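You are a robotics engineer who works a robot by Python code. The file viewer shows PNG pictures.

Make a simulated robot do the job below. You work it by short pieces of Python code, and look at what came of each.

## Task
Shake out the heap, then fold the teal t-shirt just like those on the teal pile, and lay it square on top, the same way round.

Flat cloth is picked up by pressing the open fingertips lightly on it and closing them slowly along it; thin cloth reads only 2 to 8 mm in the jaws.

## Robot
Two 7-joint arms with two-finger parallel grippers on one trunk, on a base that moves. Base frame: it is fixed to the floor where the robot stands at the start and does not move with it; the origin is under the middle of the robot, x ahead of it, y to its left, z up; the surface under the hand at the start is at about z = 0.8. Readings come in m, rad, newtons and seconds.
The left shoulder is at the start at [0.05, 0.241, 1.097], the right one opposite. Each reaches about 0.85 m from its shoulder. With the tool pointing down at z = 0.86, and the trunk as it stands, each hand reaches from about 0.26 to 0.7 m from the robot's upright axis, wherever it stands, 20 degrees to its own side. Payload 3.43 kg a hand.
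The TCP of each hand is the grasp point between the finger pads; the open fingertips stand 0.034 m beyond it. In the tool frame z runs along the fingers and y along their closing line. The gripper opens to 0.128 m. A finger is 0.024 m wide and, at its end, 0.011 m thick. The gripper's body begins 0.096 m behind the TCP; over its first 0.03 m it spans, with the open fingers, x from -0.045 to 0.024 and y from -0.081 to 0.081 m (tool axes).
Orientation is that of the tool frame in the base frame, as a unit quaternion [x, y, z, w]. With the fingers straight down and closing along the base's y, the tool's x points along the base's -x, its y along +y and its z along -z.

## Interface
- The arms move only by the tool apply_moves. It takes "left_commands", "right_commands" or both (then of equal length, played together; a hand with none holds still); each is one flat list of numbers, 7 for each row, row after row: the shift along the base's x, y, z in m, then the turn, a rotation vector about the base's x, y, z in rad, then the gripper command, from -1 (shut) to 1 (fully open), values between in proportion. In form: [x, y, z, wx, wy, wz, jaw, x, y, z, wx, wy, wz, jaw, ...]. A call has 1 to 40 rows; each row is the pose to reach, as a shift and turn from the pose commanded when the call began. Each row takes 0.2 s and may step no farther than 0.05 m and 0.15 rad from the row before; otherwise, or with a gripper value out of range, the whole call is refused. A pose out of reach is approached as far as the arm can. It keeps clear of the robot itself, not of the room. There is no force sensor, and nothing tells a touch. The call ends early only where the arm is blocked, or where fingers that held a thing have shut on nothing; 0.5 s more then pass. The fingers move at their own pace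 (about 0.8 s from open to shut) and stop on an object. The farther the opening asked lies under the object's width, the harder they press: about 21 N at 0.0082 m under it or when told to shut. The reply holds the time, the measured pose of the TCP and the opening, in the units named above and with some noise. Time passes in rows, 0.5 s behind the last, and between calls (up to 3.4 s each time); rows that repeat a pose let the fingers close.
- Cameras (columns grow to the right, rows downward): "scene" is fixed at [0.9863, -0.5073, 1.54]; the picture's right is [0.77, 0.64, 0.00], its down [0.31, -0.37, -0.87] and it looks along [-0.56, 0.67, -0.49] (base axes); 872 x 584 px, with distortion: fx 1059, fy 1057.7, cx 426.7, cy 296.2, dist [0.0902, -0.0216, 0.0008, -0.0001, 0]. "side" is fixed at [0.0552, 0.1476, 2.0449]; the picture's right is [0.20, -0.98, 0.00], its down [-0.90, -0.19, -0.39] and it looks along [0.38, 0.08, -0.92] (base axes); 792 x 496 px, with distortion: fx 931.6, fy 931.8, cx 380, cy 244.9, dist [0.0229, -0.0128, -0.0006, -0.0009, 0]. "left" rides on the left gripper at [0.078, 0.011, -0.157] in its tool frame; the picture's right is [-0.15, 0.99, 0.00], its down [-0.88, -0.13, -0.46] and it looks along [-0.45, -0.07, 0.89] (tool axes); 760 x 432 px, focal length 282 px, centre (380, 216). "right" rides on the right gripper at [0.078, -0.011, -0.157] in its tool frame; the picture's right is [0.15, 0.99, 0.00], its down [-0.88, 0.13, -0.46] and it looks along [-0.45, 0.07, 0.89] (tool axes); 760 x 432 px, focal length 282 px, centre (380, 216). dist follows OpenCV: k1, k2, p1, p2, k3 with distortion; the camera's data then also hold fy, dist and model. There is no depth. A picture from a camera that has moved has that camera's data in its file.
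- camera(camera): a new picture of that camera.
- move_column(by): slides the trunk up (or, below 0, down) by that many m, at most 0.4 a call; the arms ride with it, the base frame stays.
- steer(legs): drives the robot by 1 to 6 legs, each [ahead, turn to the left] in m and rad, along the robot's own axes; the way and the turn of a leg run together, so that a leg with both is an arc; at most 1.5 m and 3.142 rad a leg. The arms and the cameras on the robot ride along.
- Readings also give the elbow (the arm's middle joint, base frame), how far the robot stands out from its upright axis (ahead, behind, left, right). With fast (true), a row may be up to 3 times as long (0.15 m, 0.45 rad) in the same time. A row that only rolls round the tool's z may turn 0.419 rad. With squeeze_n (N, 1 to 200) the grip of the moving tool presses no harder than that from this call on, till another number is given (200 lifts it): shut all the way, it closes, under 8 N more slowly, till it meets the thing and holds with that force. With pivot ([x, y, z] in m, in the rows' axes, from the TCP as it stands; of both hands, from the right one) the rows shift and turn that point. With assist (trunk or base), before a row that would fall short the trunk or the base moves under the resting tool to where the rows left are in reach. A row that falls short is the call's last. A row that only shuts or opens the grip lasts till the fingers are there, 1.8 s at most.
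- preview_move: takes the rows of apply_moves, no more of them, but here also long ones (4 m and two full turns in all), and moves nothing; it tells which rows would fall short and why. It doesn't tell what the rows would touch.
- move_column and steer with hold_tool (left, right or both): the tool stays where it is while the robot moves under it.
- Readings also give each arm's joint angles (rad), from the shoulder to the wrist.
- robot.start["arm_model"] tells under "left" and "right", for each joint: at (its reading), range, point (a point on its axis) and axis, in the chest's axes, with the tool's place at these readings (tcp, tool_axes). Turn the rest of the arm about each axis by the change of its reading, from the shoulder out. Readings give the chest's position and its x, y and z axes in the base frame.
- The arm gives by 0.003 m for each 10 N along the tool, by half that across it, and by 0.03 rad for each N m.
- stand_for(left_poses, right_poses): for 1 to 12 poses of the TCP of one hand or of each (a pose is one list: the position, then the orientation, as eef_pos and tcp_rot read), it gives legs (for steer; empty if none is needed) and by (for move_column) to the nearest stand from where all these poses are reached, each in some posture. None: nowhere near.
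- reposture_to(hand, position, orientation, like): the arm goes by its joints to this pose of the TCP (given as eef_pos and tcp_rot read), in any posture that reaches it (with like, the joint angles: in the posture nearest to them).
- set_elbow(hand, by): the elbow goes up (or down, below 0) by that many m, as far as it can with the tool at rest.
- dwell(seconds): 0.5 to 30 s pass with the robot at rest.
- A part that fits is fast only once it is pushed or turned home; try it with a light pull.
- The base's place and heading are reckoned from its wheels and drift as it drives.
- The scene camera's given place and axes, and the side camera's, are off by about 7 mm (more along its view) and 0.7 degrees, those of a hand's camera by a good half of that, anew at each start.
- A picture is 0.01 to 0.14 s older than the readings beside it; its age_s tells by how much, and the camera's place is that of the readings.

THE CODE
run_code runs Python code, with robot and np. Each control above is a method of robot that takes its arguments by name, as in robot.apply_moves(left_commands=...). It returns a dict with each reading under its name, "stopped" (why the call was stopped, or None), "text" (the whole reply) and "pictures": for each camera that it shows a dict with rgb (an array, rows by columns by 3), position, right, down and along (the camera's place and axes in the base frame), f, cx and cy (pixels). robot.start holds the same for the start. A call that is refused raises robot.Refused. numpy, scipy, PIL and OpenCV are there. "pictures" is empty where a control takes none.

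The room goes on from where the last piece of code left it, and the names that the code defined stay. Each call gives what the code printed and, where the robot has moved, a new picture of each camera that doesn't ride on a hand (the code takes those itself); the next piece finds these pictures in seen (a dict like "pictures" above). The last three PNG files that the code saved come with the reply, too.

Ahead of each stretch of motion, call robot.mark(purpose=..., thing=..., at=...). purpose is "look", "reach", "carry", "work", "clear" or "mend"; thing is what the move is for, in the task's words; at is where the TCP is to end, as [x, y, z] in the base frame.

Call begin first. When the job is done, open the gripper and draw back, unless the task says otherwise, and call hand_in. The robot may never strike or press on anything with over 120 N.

Request:
begin()

```text
The code runs in /workdir/runs/start0.
time: 0.0
left_eef_pos: [0.3633, 0.4164, 1.1562]
left_tcp_rot: [0.0, 1.0, -0.001, 0.0]
left_width: 0.1281
left_joint angles: [-0.052, 2.297, 0.372, 1.545, 2.316, -1.813, 0.232]
left_elbow: [0.08, 0.468, 1.307]
right_eef_pos: [0.3721, 0.0184, 1.1793]
right_tcp_rot: [0.0, 1.0, 0.0, 0.0]
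right_width: 0.1281
right_joint angles: [2.508, 0.063, -1.813, 1.227, 2.501, -1.756, 1.134]
right_elbow: [0.238, -0.241, 1.345]
trunk travel left (down, up): [-0.268, 0.133]
robot x, y, heading: [-0.0009, -0.0011, -0.001]
stands out: [0.42, 0.28, 0.54, 0.31]
chest position: [0.0, -0.0, 1.0971]
chest axes: [[1.0, 0.0, 0.0], [0.0, 1.0, 0.0], [0.0, 0.0, 1.0]]
at 0 s; pictures: scene, side
```

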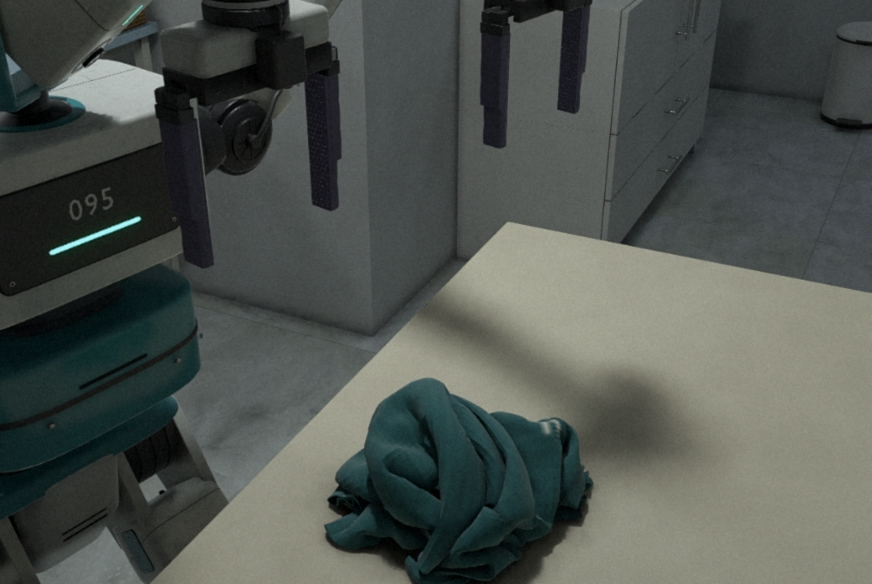

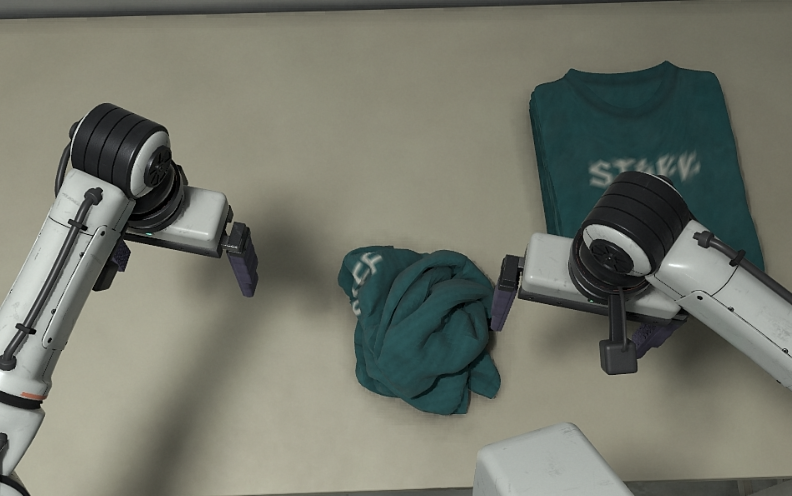

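```python
import os, json
from PIL import Image
print(os.getcwd())
st=robot.start
for k,v in st.items():
    if k not in('pictures','text'): print(k, v)
for k,p in st['pictures'].items():
    print(k,{a:b for a,b in p.items() if a!='rgb'})
L=robot.camera(camera='left'); R=robot.camera(camera='right')
print(L.keys())
for n,r in (('left',L),('right',R)):
    p=r['pictures'][n]
    print({a:b for a,b in p.items() if a!='rgb'})
    Image.fromarray(p['rgb']).resize((1520,864),Image.LANCZOS).save(f'{n}0.png')
p=st['pictures']['side']
Image.fromarray(p['rgb']).resize((1584,992),Image.LANCZOS).save('side0.png')
```

```text
/workdir/runs/start0
stopped None
time 0.0
left_eef_pos [0.3633, 0.4164, 1.1562]
left_tcp_rot [0.0, 1.0, -0.001, 0.0]
left_width 0.1281
left_joint angles [-0.052, 2.297, 0.372, 1.545, 2.316, -1.813, 0.232]
left_elbow [0.08, 0.468, 1.307]
right_eef_pos [0.3721, 0.0184, 1.1793]
right_tcp_rot [0.0, 1.0, 0.0, 0.0]
right_width 0.1281
right_joint angles [2.508, 0.063, -1.813, 1.227, 2.501, -1.756, 1.134]
right_elbow [0.238, -0.241, 1.345]
trunk travel left (down, up) [-0.268, 0.133]
robot x, y, heading [-0.0009, -0.0011, -0.001]
stands out [0.42, 0.28, 0.54, 0.31]
chest position [0.0, -0.0, 1.0971]
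chest axes [[1.0, 0.0, 0.0], [0.0, 1.0, 0.0], [0.0, 0.0, 1.0]]
arm_model {'left': {'at': [-0.05166, 2.2972, 0.37123, 1.54497, 2.31535, -1.81252, 0.23143], 'range': [[-1.15192, 2.96706], [-0.40143, 2.56563], [-2.56563, 2.56563], [0.03491, 2.51327], [-2.86234, 2.86234], [-2.00713, 2.00713], [-3.00197, 3.00197]], 'point': [[0.05, 0.1768, 0.0], [0.05, 0.2412, 0.0], [0.0532, 0.3107, 0.0617], [0.0795, 0.4681, 0.2101], [0.1705, 0.4619, 0.2462], [0.3633, 0.4167, 0.2951], [0.3633, 0.4166, 0.2401]], 'axis': [[0.0, -1.0, 0.0], [0.9987, 0.0, -0.0516], [-0.0343, -0.7476, -0.6632], [0.3264, 0.6189, -0.7145], [-0.9452, 0.2216, -0.2398], [-0.2285, -0.9735, 0.0009], [-0.0002, 0.0009, 1.0]], 'slides': [False, False, False, False, False, False, False], 'tcp': [0.3633, 0.4165, 0.0591], 'tool_axes': [[-1.0, -0.0008, -0.0002], [-0.0008, 1.0, -0.0009], [0.0002, -0.0009, -1.0]]}, 'right': {'at': [2.50804, 0.06213, -1.8141, 1.22627, 2.50193, -1.75528, 1.13481], 'range': [[-1.15192, 2.96706], [-0.40143, 2.56563], [-2.56563, 2.56563], [0.03491, 2.51327], [-2.86234, 2.86234], [-2.00713, 2.00713], [-3.00197, 3.00197]], 'point': [[0.05, -0.1767, 0.0], [0.05, -0.2411, 0.0], [0.105, -0.2469, 0.0748], [0.2378, -0.241, 0.2475], [0.2873, -0.1632, 0.2808], [0.3721, 0.0185, 0.3182], [0.3721, 0.0185, 0.2632]], 'axis': [[0.0, -1.0, 0.0], [0.8059, 0.0, -0.592], [0.5909, -0.0621, 0.8044], [-0.7733, 0.2405, 0.5866], [0.4159, 0.8908, 0.183], [0.9061, -0.423, 0.0002], [0.0, -0.0005, -1.0]], 'slides': [False, False, False, False, False, False, False], 'tcp': [0.3721, 0.0184, 0.0822], 'tool_axes': [[-1.0, 0.0008, 0.0], [0.0008, 1.0, -0.0005], [0.0, -0.0005, -1.0]]}}
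scene {'position': array([ 0.9863, -0.5073,  1.54  ]), 'right': array([0.769 , 0.6393, 0.    ]), 'down': array([ 0.3112, -0.3743, -0.8735]), 'along': array([-0.5584,  0.6717, -0.4868]), 'f': 1059.0, 'cx': 426.7, 'cy': 296.2, 'fy': 1057.7, 'dist': array([ 0.0902, -0.0216,  0.0008, -0.0001,  0.    ]), 'model': 'radial', 'age_s': 0.052}
right {'position': array([0.2943, 0.0069, 1.3353]), 'right': array([-0.1471,  0.9892, -0.0015]), 'down': array([0.8803, 0.1315, 0.4558]), 'along': array([ 0.4511,  0.0657, -0.89  ]), 'f': 282.5, 'cx': 380.0, 'cy': 216.0, 'age_s': 0.031}
left {'position': array([0.2863, 0.4272, 1.3124]), 'right': array([ 0.1443,  0.9895, -0.002 ]), 'down': array([ 0.8807, -0.1275,  0.4563]), 'along': array([ 0.4513, -0.0677, -0.8898]), 'f': 282.5, 'cx': 380.0, 'cy': 216.0, 'age_s': 0.026}
side {'position': array([0.0552, 0.1476, 2.0449]), 'right': array([ 0.2027, -0.9792,  0.    ]), 'down': array([-0.9022, -0.1867, -0.3887]), 'along': array([ 0.3806,  0.0788, -0.9214]), 'f': 931.6, 'cx': 380.0, 'cy': 244.9, 'fy': 931.8, 'dist': array([ 0.0229, -0.0128, -0.0006, -0.0009,  0.    ]), 'model': 'radial', 'age_s': 0.047}
dict_keys(['stopped', 'text', 'taken', 'pictures'])
{'position': array([0.2863, 0.4272, 1.3124]), 'right': array([ 0.1443,  0.9895, -0.002 ]), 'down': array([ 0.8807, -0.1275,  0.4563]), 'along': array([ 0.4513, -0.0677, -0.8898]), 'f': 282.5, 'cx': 380.0, 'cy': 216.0, 'age_s': 0.026}
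{'position': array([0.2943, 0.0069, 1.3353]), 'right': array([-0.1471,  0.9892, -0.0015]), 'down': array([0.8803, 0.1315, 0.4558]), 'along': array([ 0.4511,  0.0657, -0.89  ]), 'f': 282.5, 'cx': 380.0, 'cy': 216.0, 'age_s': 0.031}
at 0 s; pictures: left0.png, right0.png, side0.png
```

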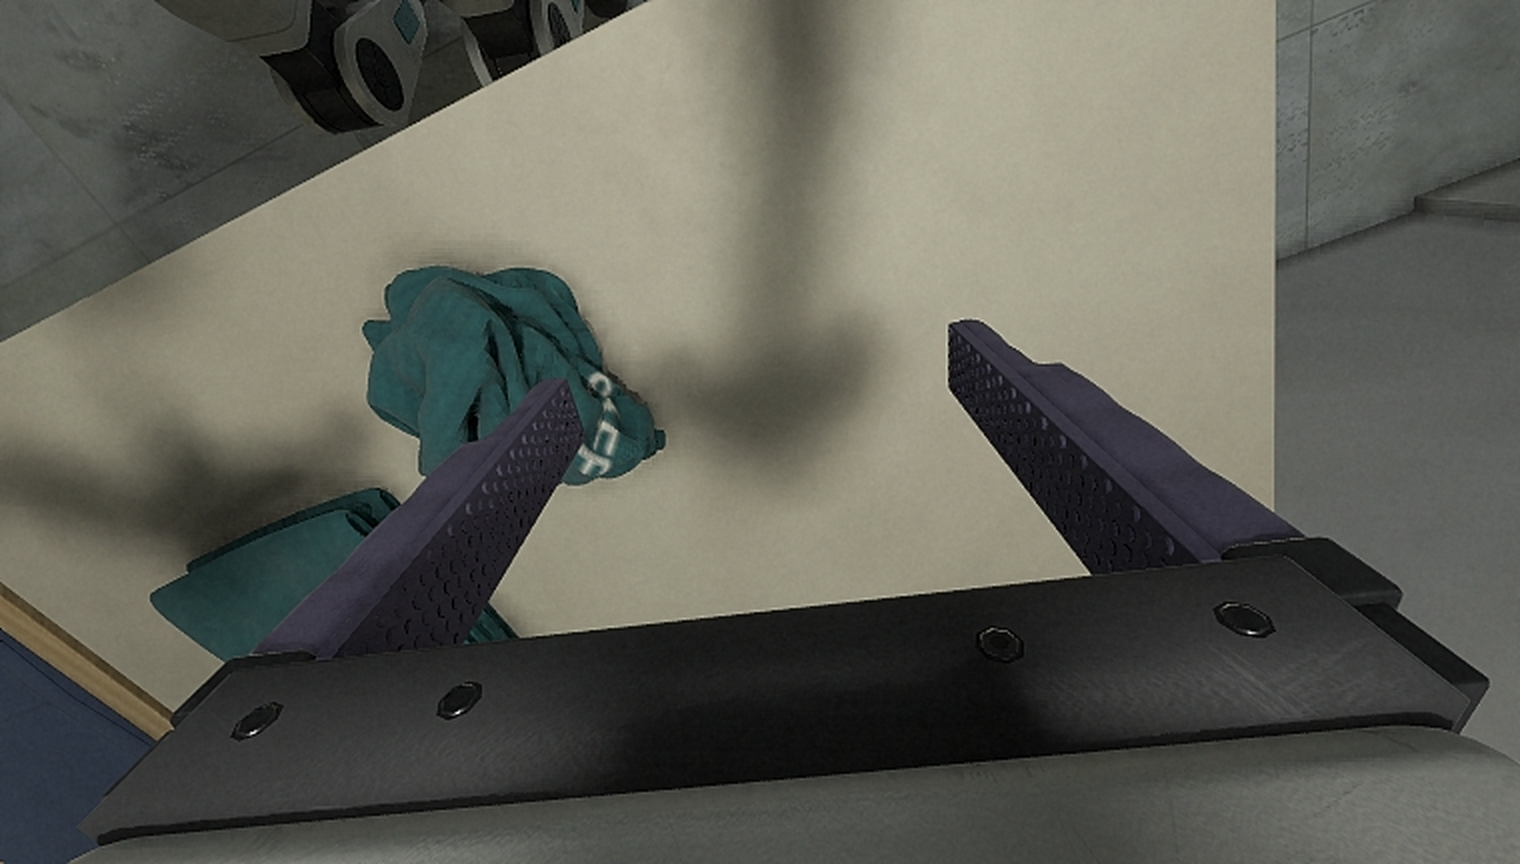

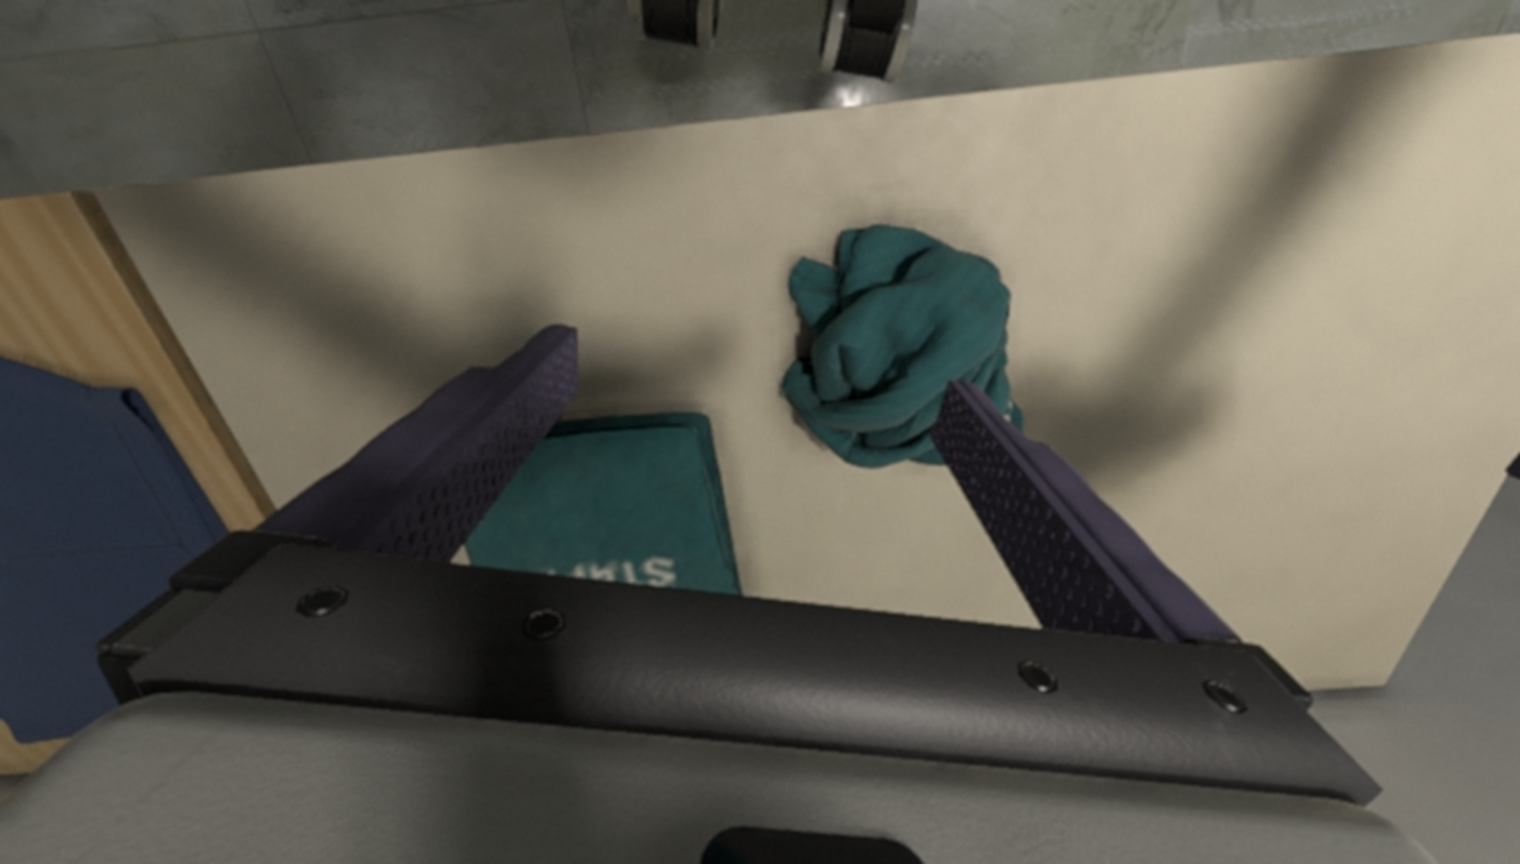

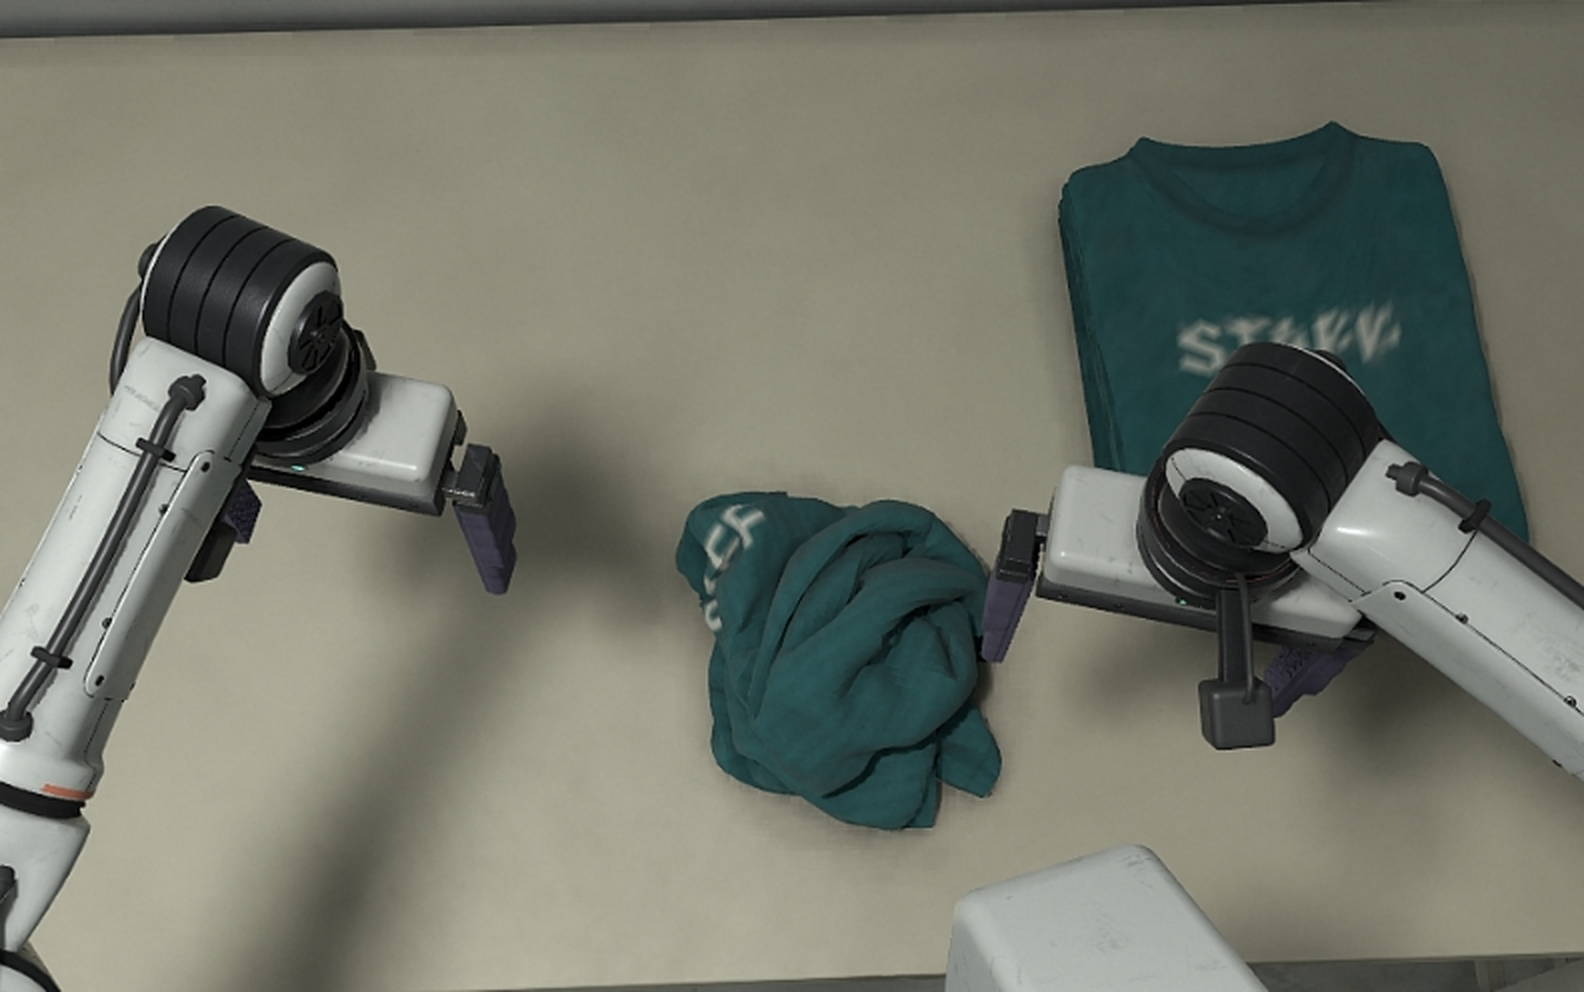

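```python
import cv2
from PIL import ImageDraw
from scipy.spatial.transform import Rotation as Rot, Slerp
def K_(p): return np.array([[p['f'],0,p['cx']],[0,p.get('fy',p['f']),p['cy']],[0,0,1.]])
def Rm(p):
    M=np.array([p['right'],p['down'],p['along']],float); u,s,vt=np.linalg.svd(M); return u@vt
def proj(p,X):
    X=np.asarray(X,float); sh=X.shape[:-1]
    c=(X.reshape(-1,3)-p['position'])@Rm(p).T
    z=np.maximum(c[:,2],1e-3)
    x=c[:,0]/z; y=c[:,1]/z
    if 'dist' in p:
        k1,k2,p1,p2,k3=p['dist']; r2=np.minimum(x*x+y*y,1.5); d=1+k1*r2+k2*r2**2+k3*r2**3
        x,y=x*d+2*p1*x*y+p2*(r2+2*x*x), y*d+p1*(r2+2*y*y)+2*p2*x*y
    return np.stack([p['f']*x+p['cx'],p.get('fy',p['f'])*y+p['cy']],-1).reshape(*sh,2)
def ray(p,uv):
    n=cv2.undistortPoints(np.array(uv,float).reshape(1,1,2),K_(p),np.array(p.get('dist',np.zeros(5)),float))[0,0]
    d=Rm(p).T@np.array([n[0],n[1],1.]); return d/np.linalg.norm(d)
def onz(p,uv,z=0.8):
    d=ray(p,uv); return p['position']+d*(z-p['position'][2])/d[2]
def tri(*obs):
    A=np.zeros((3,3));b=np.zeros(3)
    for p,uv in obs:
        d=ray(p,uv);M=np.eye(3)-np.outer(d,d);A+=M;b+=M@p['position']
    X=np.linalg.solve(A,b)
    return X,[round(float(np.linalg.norm(proj(p,X)-uv)),1) for p,uv in obs]
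def ortho(p,z=0.8,xr=(0.0,1.1),yr=(-0.8,0.9),s=900,grid=True,gain=1.0):
    xs=np.arange(xr[1],xr[0],-1/s); ys=np.arange(yr[1],yr[0],-1/s)
    X,Y=np.meshgrid(xs,ys,indexing='ij')
    uv=proj(p,np.stack([X,Y,np.full_like(X,z)],-1)).astype(np.float32)
    im=cv2.remap(p['rgb'],uv[...,0],uv[...,1],cv2.INTER_CUBIC)
    im=np.clip(im*gain,0,255).astype(np.uint8)
    I=Image.fromarray(im)
    if grid:
        d=ImageDraw.Draw(I,'RGBA')
        for x in np.arange(np.ceil(xr[0]*10)/10,xr[1]+1e-6,0.1):
            d.line([(0,(xr[1]-x)*s),(I.width,(xr[1]-x)*s)],fill=(255,255,0,70)); d.text((2,(xr[1]-x)*s+1),f'x{x:.1f}',fill=(255,0,0,255))
        for y in np.arange(np.ceil(yr[0]*10)/10,yr[1]+1e-6,0.1):
            d.line([((yr[1]-y)*s,0),((yr[1]-y)*s,I.height)],fill=(255,255,0,70)); d.text(((yr[1]-y)*s+2,2),f'y{y:.1f}',fill=(255,0,0,255))
    return I
P0=dict(st['pictures']); P0['left']=L['pictures']['left']; P0['right']=R['pictures']['right']
ortho(P0['side']).save('o_side.png'); ortho(P0['right']).save('o_right.png'); ortho(P0['left']).save('o_left.png')
print(onz(P0['scene'],(508,222)))
```

```text
[0.07991019 0.79163369 0.8       ]
at 0 s; pictures: o_side.png, o_right.png, o_left.png
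```

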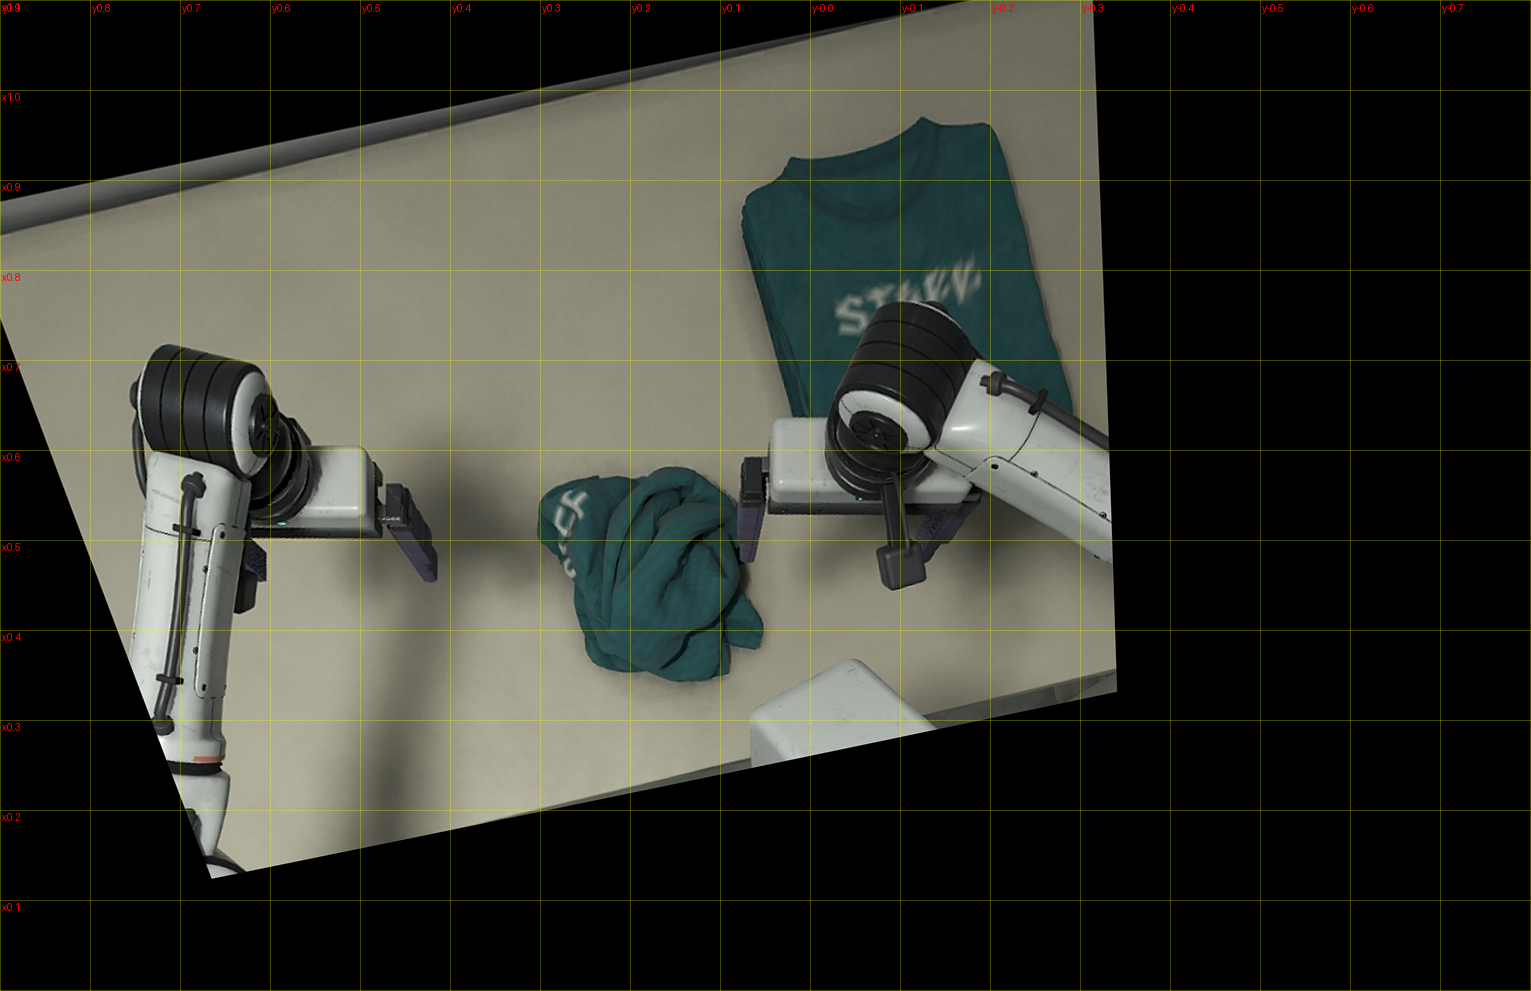

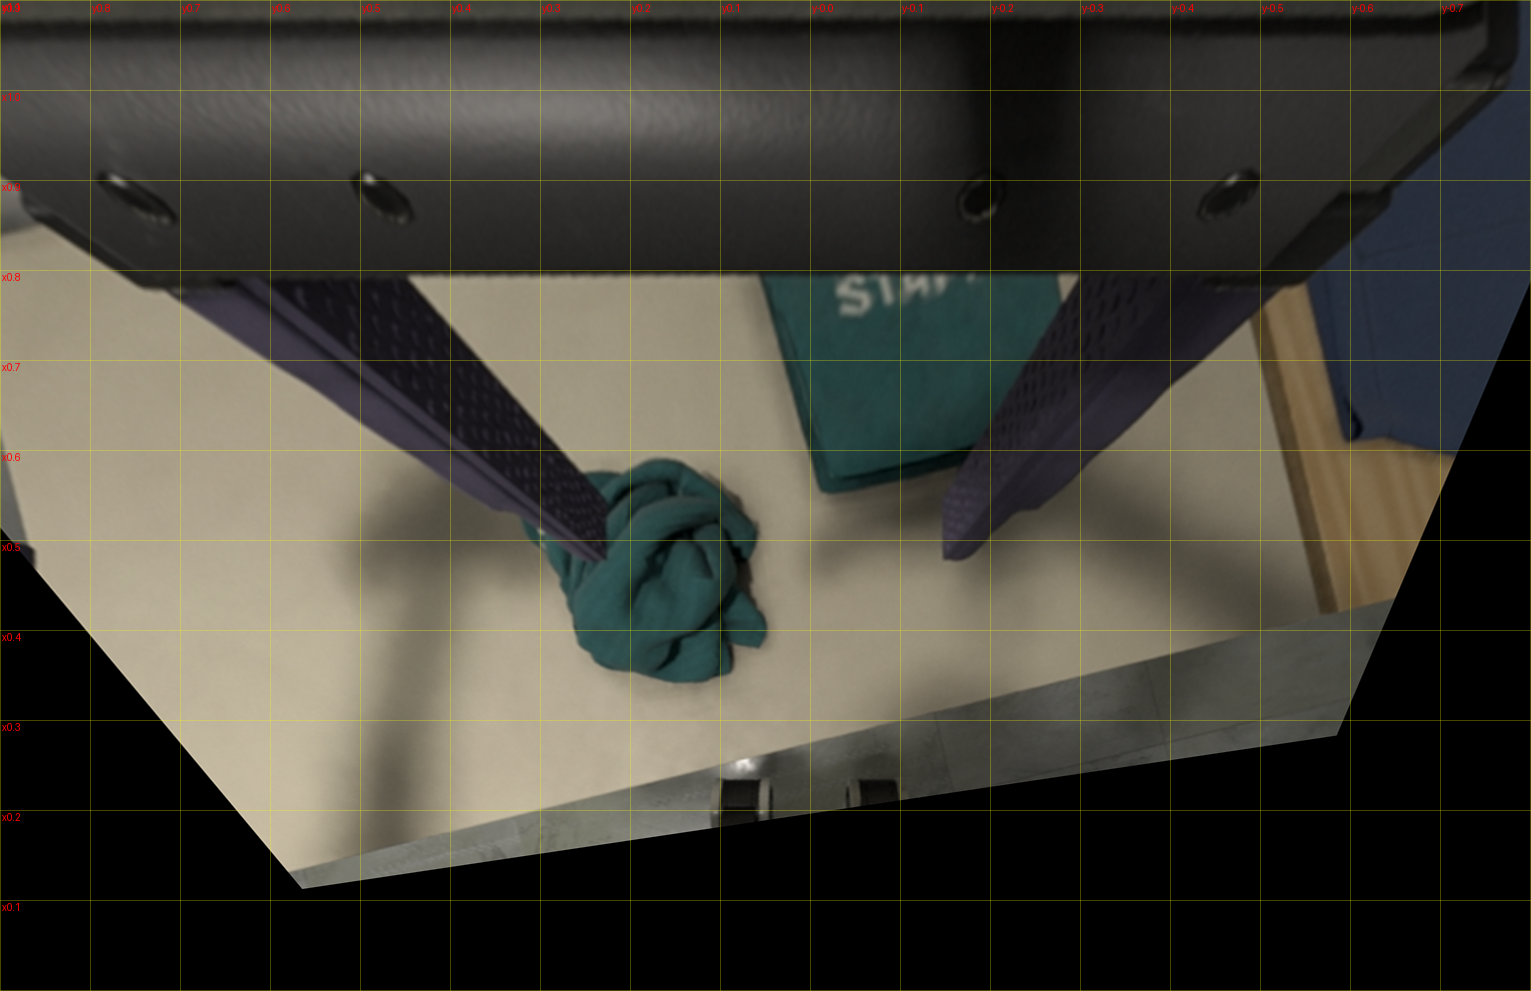

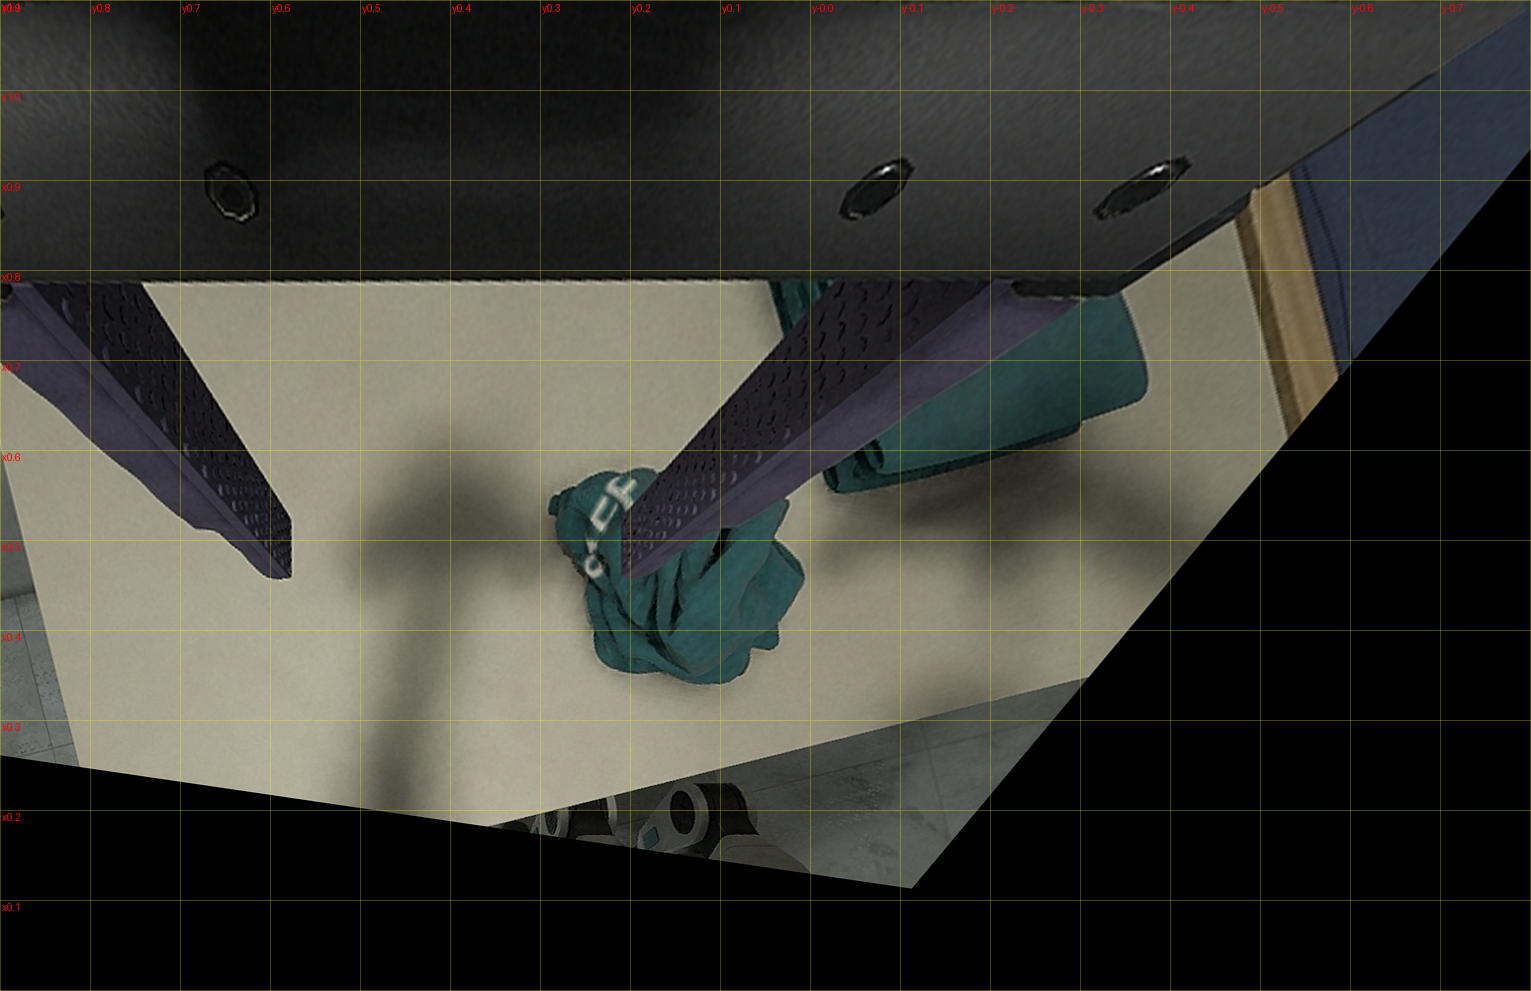

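```python
def avg(cam,n=6):
    ps=[robot.camera(camera=cam)['pictures'][cam] for _ in range(n)]
    p=dict(ps[-1]); p['rgb']=np.mean([q['rgb'].astype(float) for q in ps],0); return p
def crop(p,box,k=4,gam=0.7,gain=1.3,ticks=20):
    x0,y0,x1,y1=box
    a=np.asarray(p['rgb'],float)[y0:y1,x0:x1]/255
    a=np.clip(a*gain,0,1)**gam
    a=cv2.resize(a,None,fx=k,fy=k,interpolation=cv2.INTER_CUBIC)
    I=Image.fromarray(np.clip(a*255,0,255).astype(np.uint8)); d=ImageDraw.Draw(I)
    if ticks:
        for x in range(-(-x0//ticks)*ticks,x1,ticks): d.line([((x-x0+.5)*k,0),((x-x0+.5)*k,6)],fill='red'); d.text(((x-x0)*k+4,4),str(x),fill='red')
        for y in range(-(-y0//ticks)*ticks,y1,ticks): d.line([(0,(y-y0+.5)*k),(6,(y-y0+.5)*k)],fill='red'); d.text((8,(y-y0)*k-3),str(y),fill='red')
    return I
def hcat(*Is):
    W=sum(i.width for i in Is);H=max(i.height for i in Is);O=Image.new('RGB',(W,H));x=0
    for i in Is:O.paste(i,(x,0));x+=i.width
    return O
A0={c:avg(c) for c in('scene','side','left','right')}
hcat(crop(A0['side'],(325,230,515,425),4),crop(A0['scene'],(315,365,605,584),3)).save('a.png')
hcat(crop(A0['left'],(170,120,345,255),5),crop(A0['right'],(380,100,520,245),5)).save('b.png')
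hcat(crop(A0['side'],(515,50,780,290),3),crop(A0['left'],(130,230,270,330),6)).save('c.png')
print(robot.camera(camera='side')['text'])
```

```text
taken
at 0 s; pictures: a.png, b.png, c.png
```

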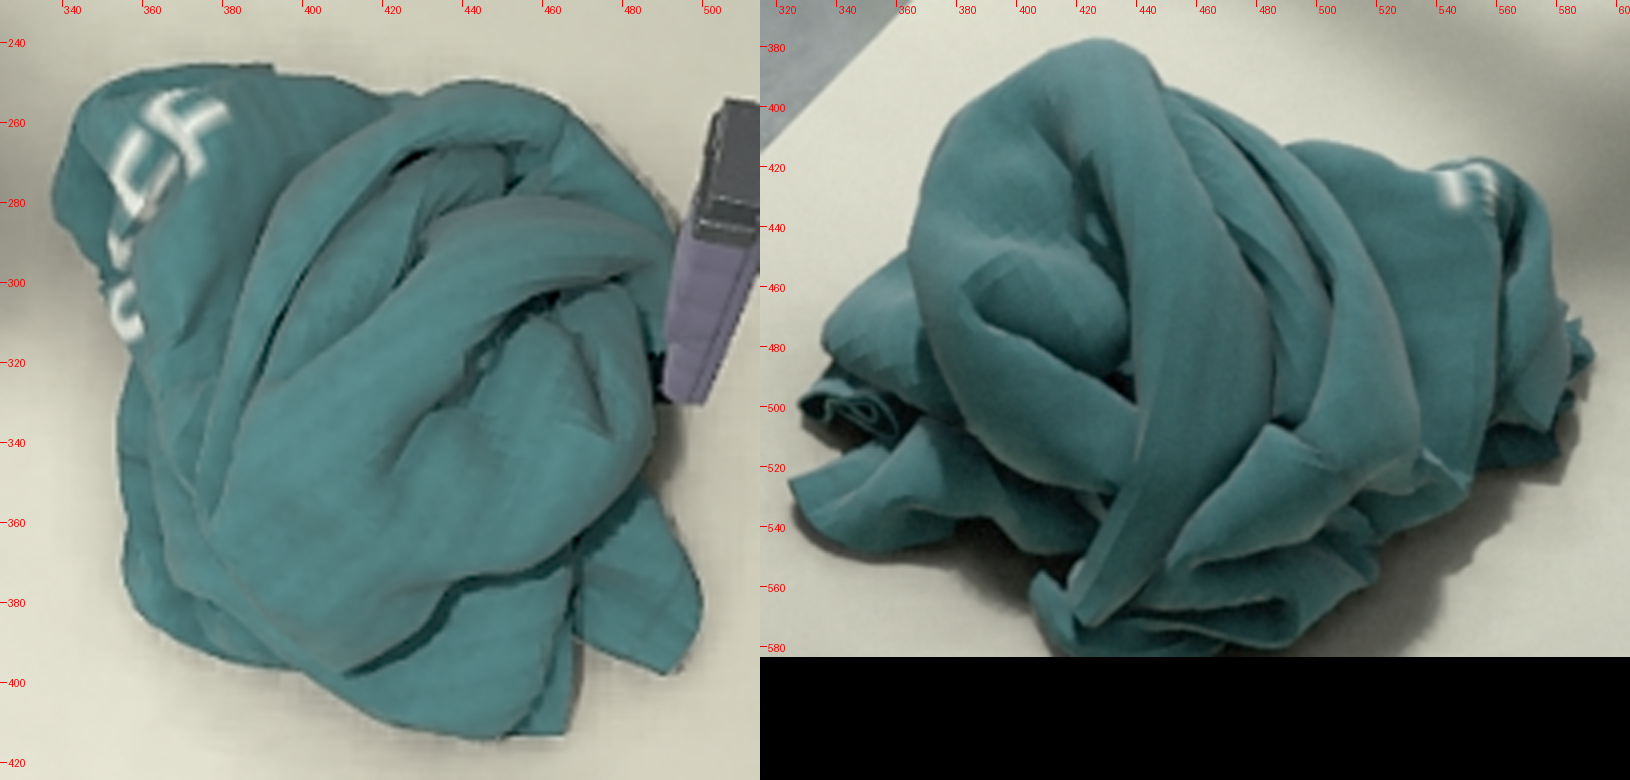

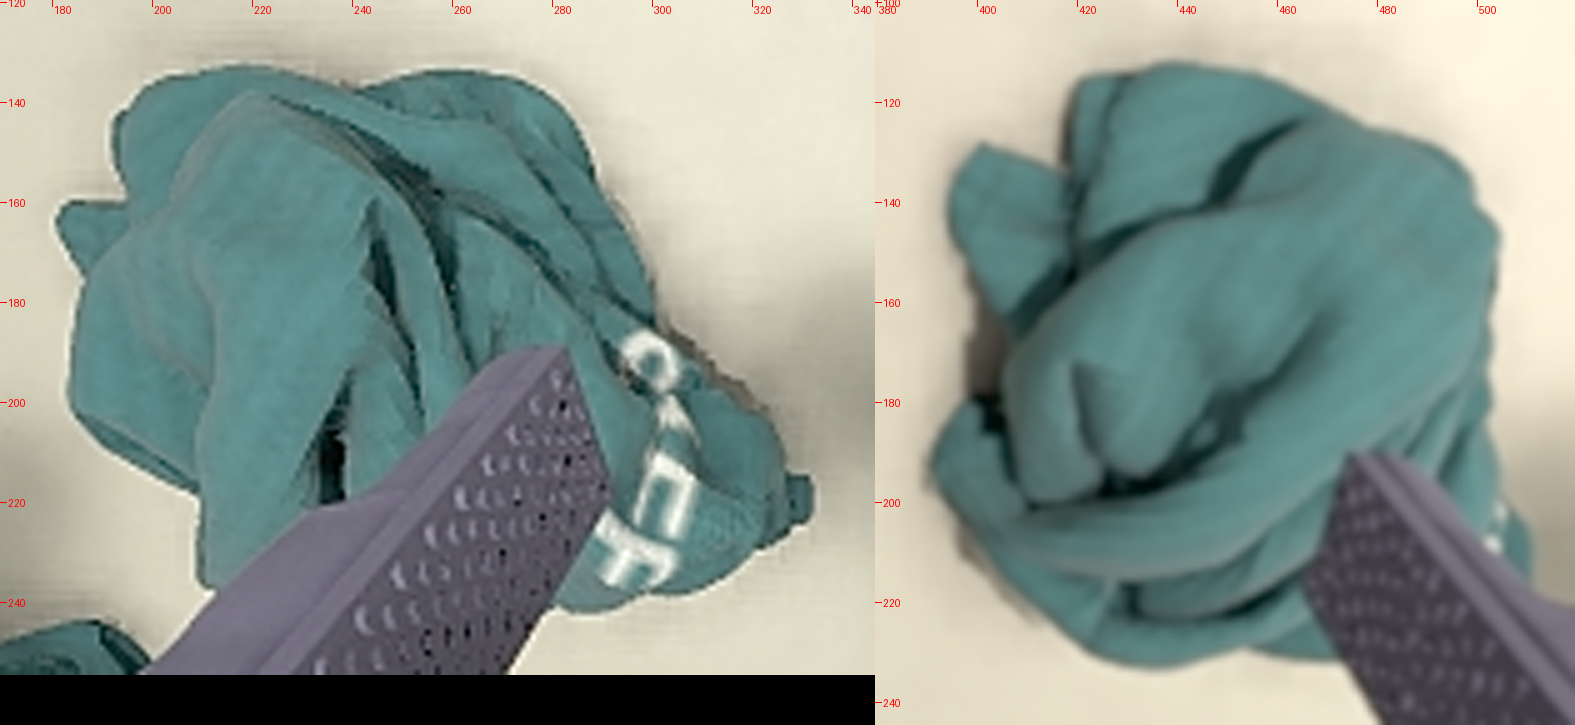

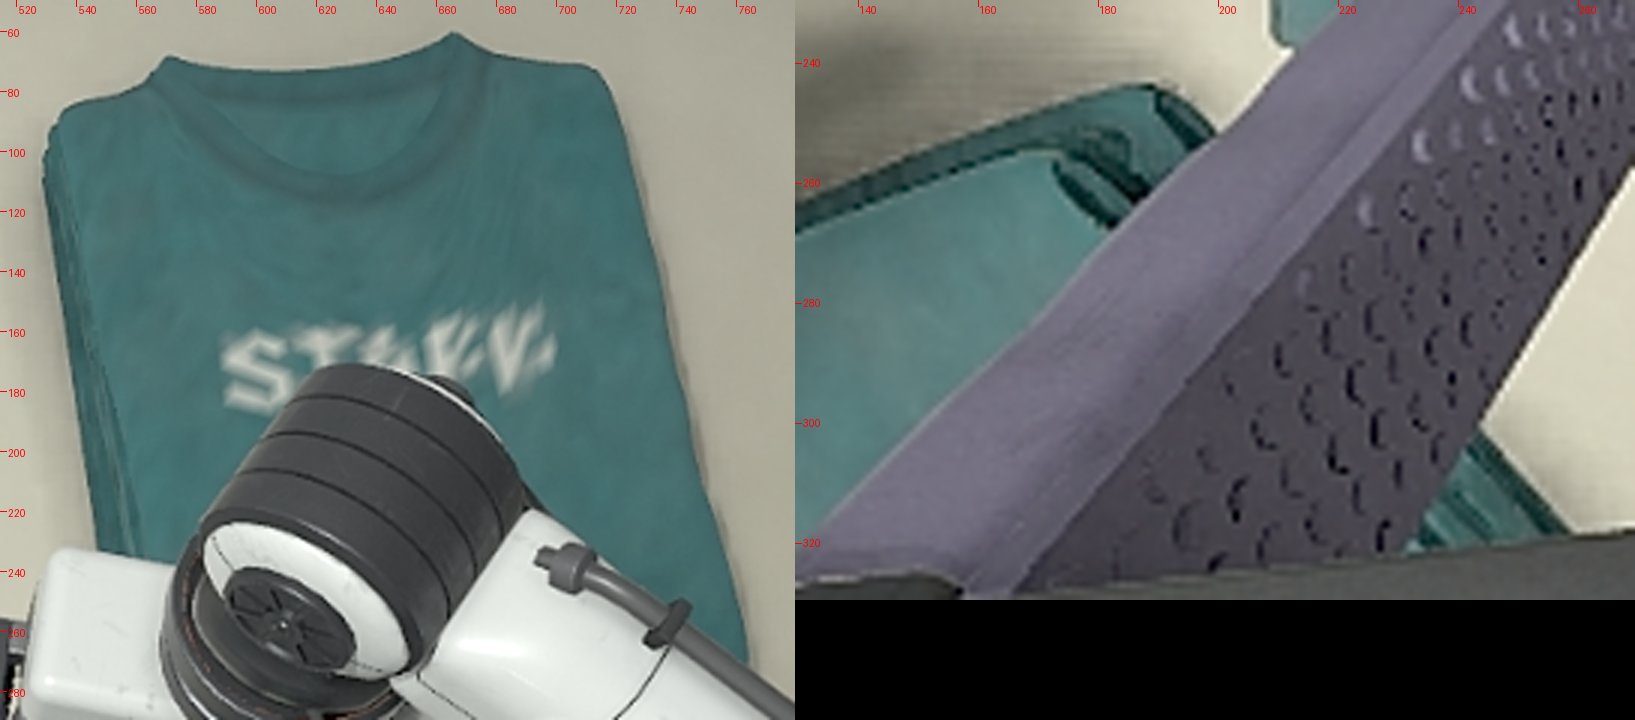

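```python
print('corner a',tri((A0['side'],(491.5,398)),(A0['scene'],(324,524.5)),(A0['right'],(401,128)),(A0['left'],(184,160))))
print('corner a hands only',tri((A0['right'],(401,128)),(A0['left'],(184,160))))
print('corner b',tri((A0['side'],(465,413)),(A0['scene'],(327,499)),(A0['right'],(420,115))))
print('centre tip',tri((A0['side'],(477,339)),(A0['scene'],(380,461)),(A0['right'],(419,171))))
# table edge planes
def edgepts(p,uvs,z): return np.array([onz(p,uv,z)[:2] for uv in uvs])
def findedge(p,cols,r0,r1,sign):
    g=cv2.GaussianBlur(np.asarray(p['rgb'],np.float32)[...,0],(0,0),0.8); out=[]
    for c,a,b in zip(cols,r0,r1):
        a=int(max(a,1));b=int(min(b,g.shape[0]-2))
        d=sign*(g[a+1:b+1,c]-g[a-1:b-1,c]); i=int(np.argmax(d))
        if 0<i<len(d)-1:
            out.append((c,a+i+0.5*(d[i-1]-d[i+1])/(d[i-1]-2*d[i]+d[i+1])))
    return out
E={}
for n,cols,y0,sg in (('right',np.arange(80,740,20),lambda c:95-(c-50)*0.11,1),('left',np.arange(20,310,15),lambda c:171-c*0.526,1),('scene',np.arange(170,500,15),lambda c:222+(508-c)*1.013,1),('side',np.r_[np.arange(340,470,10),np.arange(640,790,10)],lambda c:488-(c-470)*0.035,-1)):
    E[n]=findedge(A0[n],cols,y0(cols)-6,y0(cols)+7,sg)
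for z in (0.79,0.8,0.81):
    print(z,{n:np.round(np.polyfit(*edgepts(A0[n],E[n],z)[:,::-1].T,1),4).tolist() for n in E})
AM=st['arm_model']
def fk(side,q,full=False):
    m=AM[side];Rr=np.eye(3);t=np.zeros(3);pts=[];axs=[]
    for i in range(7):
        a=np.array(m['axis'][i]);p=np.array(m['point'][i])
        pts.append(Rr@p+t);axs.append(Rr@a)
        Ri=Rot.from_rotvec(a/np.linalg.norm(a)*(q[i]-m['at'][i])).as_matrix()
        t=t+Rr@(p-Ri@p);Rr=Rr@Ri
    P=Rr@np.array(m['tcp'])+t;T=Rr@np.array(m['tool_axes']).T
    return (P,T,np.array(pts),np.array(axs)) if full else (P,T)
print(fk('left',st['left_joint angles']))
import inspect
print([a for a in dir(robot) if not a.startswith('_')])
```

```text
corner a (array([0.376972  , 0.05931163, 0.81606774]), [2.0, 2.8, 1.7, 1.3])
corner a hands only (array([0.37705204, 0.05643301, 0.81462427]), [0.6, 0.6])
corner b (array([0.35089606, 0.09042466, 0.81291485]), [2.2, 2.9, 2.8])
centre tip (array([0.42633833, 0.09403208, 0.89814765]), [2.7, 1.7, 3.0])
0.79 {'right': [-0.2461, 0.275], 'left': [-0.2498, 0.2691], 'scene': [-0.2452, 0.2641], 'side': [-0.2437, 0.2766]}
0.8 {'right': [-0.2461, 0.2753], 'left': [-0.2498, 0.2715], 'scene': [-0.2452, 0.272], 'side': [-0.2437, 0.2751]}
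0.81 {'right': [-0.2461, 0.2757], 'left': [-0.2498, 0.2739], 'scene': [-0.2452, 0.28], 'side': [-0.2437, 0.2737]}
(array([0.36322543, 0.41623298, 0.05912861]), array([[-1.00000008e+00, -6.92219350e-04, -1.95133769e-04],
       [-6.91723093e-04,  9.99999172e-01, -1.62090868e-03],
       [ 1.95535182e-04, -1.62061373e-03, -9.99999092e-01]]))
['Refused', 'start']
at 0 s; pictures: none, as the robot has not moved
```

```python
from scipy.interpolate import PchipInterpolator
from scipy.optimize import least_squares
TH=np.arctan(0.246); U=np.array([np.cos(TH),np.sin(TH),0]); V=np.array([-np.sin(TH),np.cos(TH),0]); Z=np.array([0,0,1.])
def T(u,v,z): return U*u+V*v+Z*z
def toT(p): p=np.asarray(p); return np.round([p@U,p@V,p[2]],4)
D0=Rot.from_quat([0,1,0,0])
def ori(yaw=0,tilt=0,az=0):
    # tool down, turned by yaw about z, then leaned by tilt so the fingers point toward azimuth az (deg, base frame)
    a=np.radians(az); ax=np.array([np.sin(a),-np.cos(a),0])
    return Rot.from_rotvec(ax*np.radians(tilt))*Rot.from_euler('z',yaw,degrees=True)*D0
def jaw(w): return float(np.clip(w/0.064-1,-1,1))
def tip(p,Rr): return np.asarray(p,float)-0.034*Rr.as_matrix()[:,2]   # TCP for a fingertip place
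CMD={s:[np.array(st[s+'_eef_pos']),Rot.from_quat(st[s+'_tcp_rot']),0.128] for s in('left','right')}
last=st
def plan(ways,v=0.045,w=0.135,ease=2.0,start=None):
    start=start or CMD
    n=len(next(iter(ways.values()))); W={}
    for s,ws in ways.items():
        cur=list(start[s]); l=[cur]
        for wp in ws:
            cur=[cur[i] if wp[i] is None else wp[i] for i in range(3)]; cur[0]=np.asarray(cur[0],float); l.append(cur)
        W[s]=l
    d=[max(1e-3,max(max(np.linalg.norm(l[i+1][0]-l[i][0])/v,(l[i+1][1]*l[i][1].inv()).magnitude()/w) for l in W.values())) for i in range(n)]
    k=np.r_[0,np.cumsum(d)]; ss=np.linspace(0,k[-1],600); F={}
    for s,l in W.items():
        F[s]=(PchipInterpolator(k,np.array([x[0] for x in l])) if n>1 else (lambda t,l=l:l[0][0]+np.multiply.outer(np.asarray(t)/k[-1],l[1][0]-l[0][0])),Slerp(k,Rot.concatenate([x[1] for x in l])),[x[2] for x in l])
    c=np.zeros(599)
    for s,(fp,fr,fj) in F.items():
        Pp=fp(ss);Rr=fr(ss)
        c=np.maximum(c,np.maximum(np.linalg.norm(np.diff(Pp,axis=0),axis=1)/v,(Rr[1:]*Rr[:-1].inv()).magnitude()/w))
    C=np.r_[0,np.cumsum(c+1e-9)]; N=max(1,int(np.ceil(C[-1])))
    while True:
        wt=np.minimum(1,np.minimum(np.arange(1,N+1),np.arange(N,0,-1))/max(ease,1))
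        if wt.sum()>=C[-1]: break
        N+=1
    t=np.clip(np.interp(np.cumsum(wt)/wt.sum()*C[-1],C,ss),0,k[-1])
    return {s:[[fp(x),fr(x),float(np.interp(x,k,fj))] for x in t] for s,(fp,fr,fj) in F.items()}
def flat(s,rows):
    p0,R0,_=CMD[s]; o=[]
    for p,Rr,wd in rows: o+=list(p-p0)+list((Rr*R0.inv()).as_rotvec())+[jaw(wd)]
    return [float(x) for x in o]
def show(r):
    o=f"t={r.get('time')} stopped={r['stopped']}"
    for s in('left','right'):
        e=(Rot.from_quat(r[s+'_tcp_rot'])*CMD[s][1].inv()).magnitude()
        o+=f"\n {s}: {r[s+'_eef_pos']} T{toT(r[s+'_eef_pos'])} err {np.round(np.array(r[s+'_eef_pos'])-CMD[s][0],4)} {e:.3f} w={r[s+'_width']} q={r[s+'_joint angles']}"
    print(o+f"\n chest {r['chest position']} base {r['robot x, y, heading']}")
def sync(r,sides=('left','right')):
    for s in sides: CMD[s][0]=np.array(r[s+'_eef_pos']);CMD[s][1]=Rot.from_quat(r[s+'_tcp_rot'])
def play(rows,quiet=False,**kw):
    global last
    N=len(next(iter(rows.values()))); nc=-(-N//40); sz=-(-N//nc)
    for i in range(0,N,sz):
        r=robot.apply_moves(**{s+'_commands':flat(s,x[i:i+sz]) for s,x in rows.items()},**kw); last=r
        for s,x in rows.items(): CMD[s]=list(x[i:i+sz][-1])
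        if r['stopped']:
            print('STOPPED',r['text']); show(r); sync(r); return r
    if not quiet: show(r)
    return r
def go(left=None,right=None,v=0.045,w=0.135,ease=2.0,**kw):
    return play(plan({s:x for s,x in(('left',left),('right',right)) if x},v,w,ease),**kw)
def prev(rows):
    N=len(next(iter(rows.values()))); idx=np.unique(np.round(np.linspace(0,N-1,min(N,40))).astype(int))
    r=robot.preview_move(**{s+'_commands':flat(s,[x[i] for i in idx]) for s,x in rows.items()}); print(N,'rows:',r['text']); return r
def ik(side,p,Rr,q0,chest=None,head=0.0,mg=0.03):
    chest=np.array(last['chest position'] if chest is None else chest); Rh=Rot.from_euler('z',head)
    pl=Rh.inv().apply(np.asarray(p)-chest); Rl=(Rh.inv()*Rr).as_matrix(); rg=np.array(AM[side]['range']); q0=np.clip(q0,rg[:,0]+mg+1e-3,rg[:,1]-mg-1e-3)
    def f(q):
        P,Tm=fk(side,q); return np.r_[(P-pl),0.25*Rot.from_matrix(Tm@Rl.T).as_rotvec(),0.002*(q-q0)]
    s=least_squares(f,q0,bounds=(rg[:,0]+mg,rg[:,1]-mg),max_nfev=40); return s.x,float(np.linalg.norm(s.fun[:6]))
def slack(side,p,Rr,chest=None,head=0.0):
    chest=np.array(last['chest position'] if chest is None else chest)
    sh=chest+Rot.from_euler('z',head).apply([0.05,0.2412 if side=='left' else -0.2412,0])
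    return round(0.611-float(np.linalg.norm(np.asarray(p)-0.236*Rr.as_matrix()[:,2]-sh)),3)
ga=np.array([0.392,0.054,0.836])
rows=plan({'right':[(ga+[0,-0.01,0.1],ori(0),0.055),(ga,None,None),(ga+[0.03,0.02,0.2],ori(0,20,30),0),([0.48,0.1,1.35],ori(0,70,30),0),([0.48,0.1,1.62],ori(0,105,30),0)]})
r=prev(rows); print(r.keys())
```

```text
27 rows: every row is in reach
dict_keys(['stopped', 'text', 'every row is in reach', 'pictures'])
at 0 s; pictures: scene, side
```

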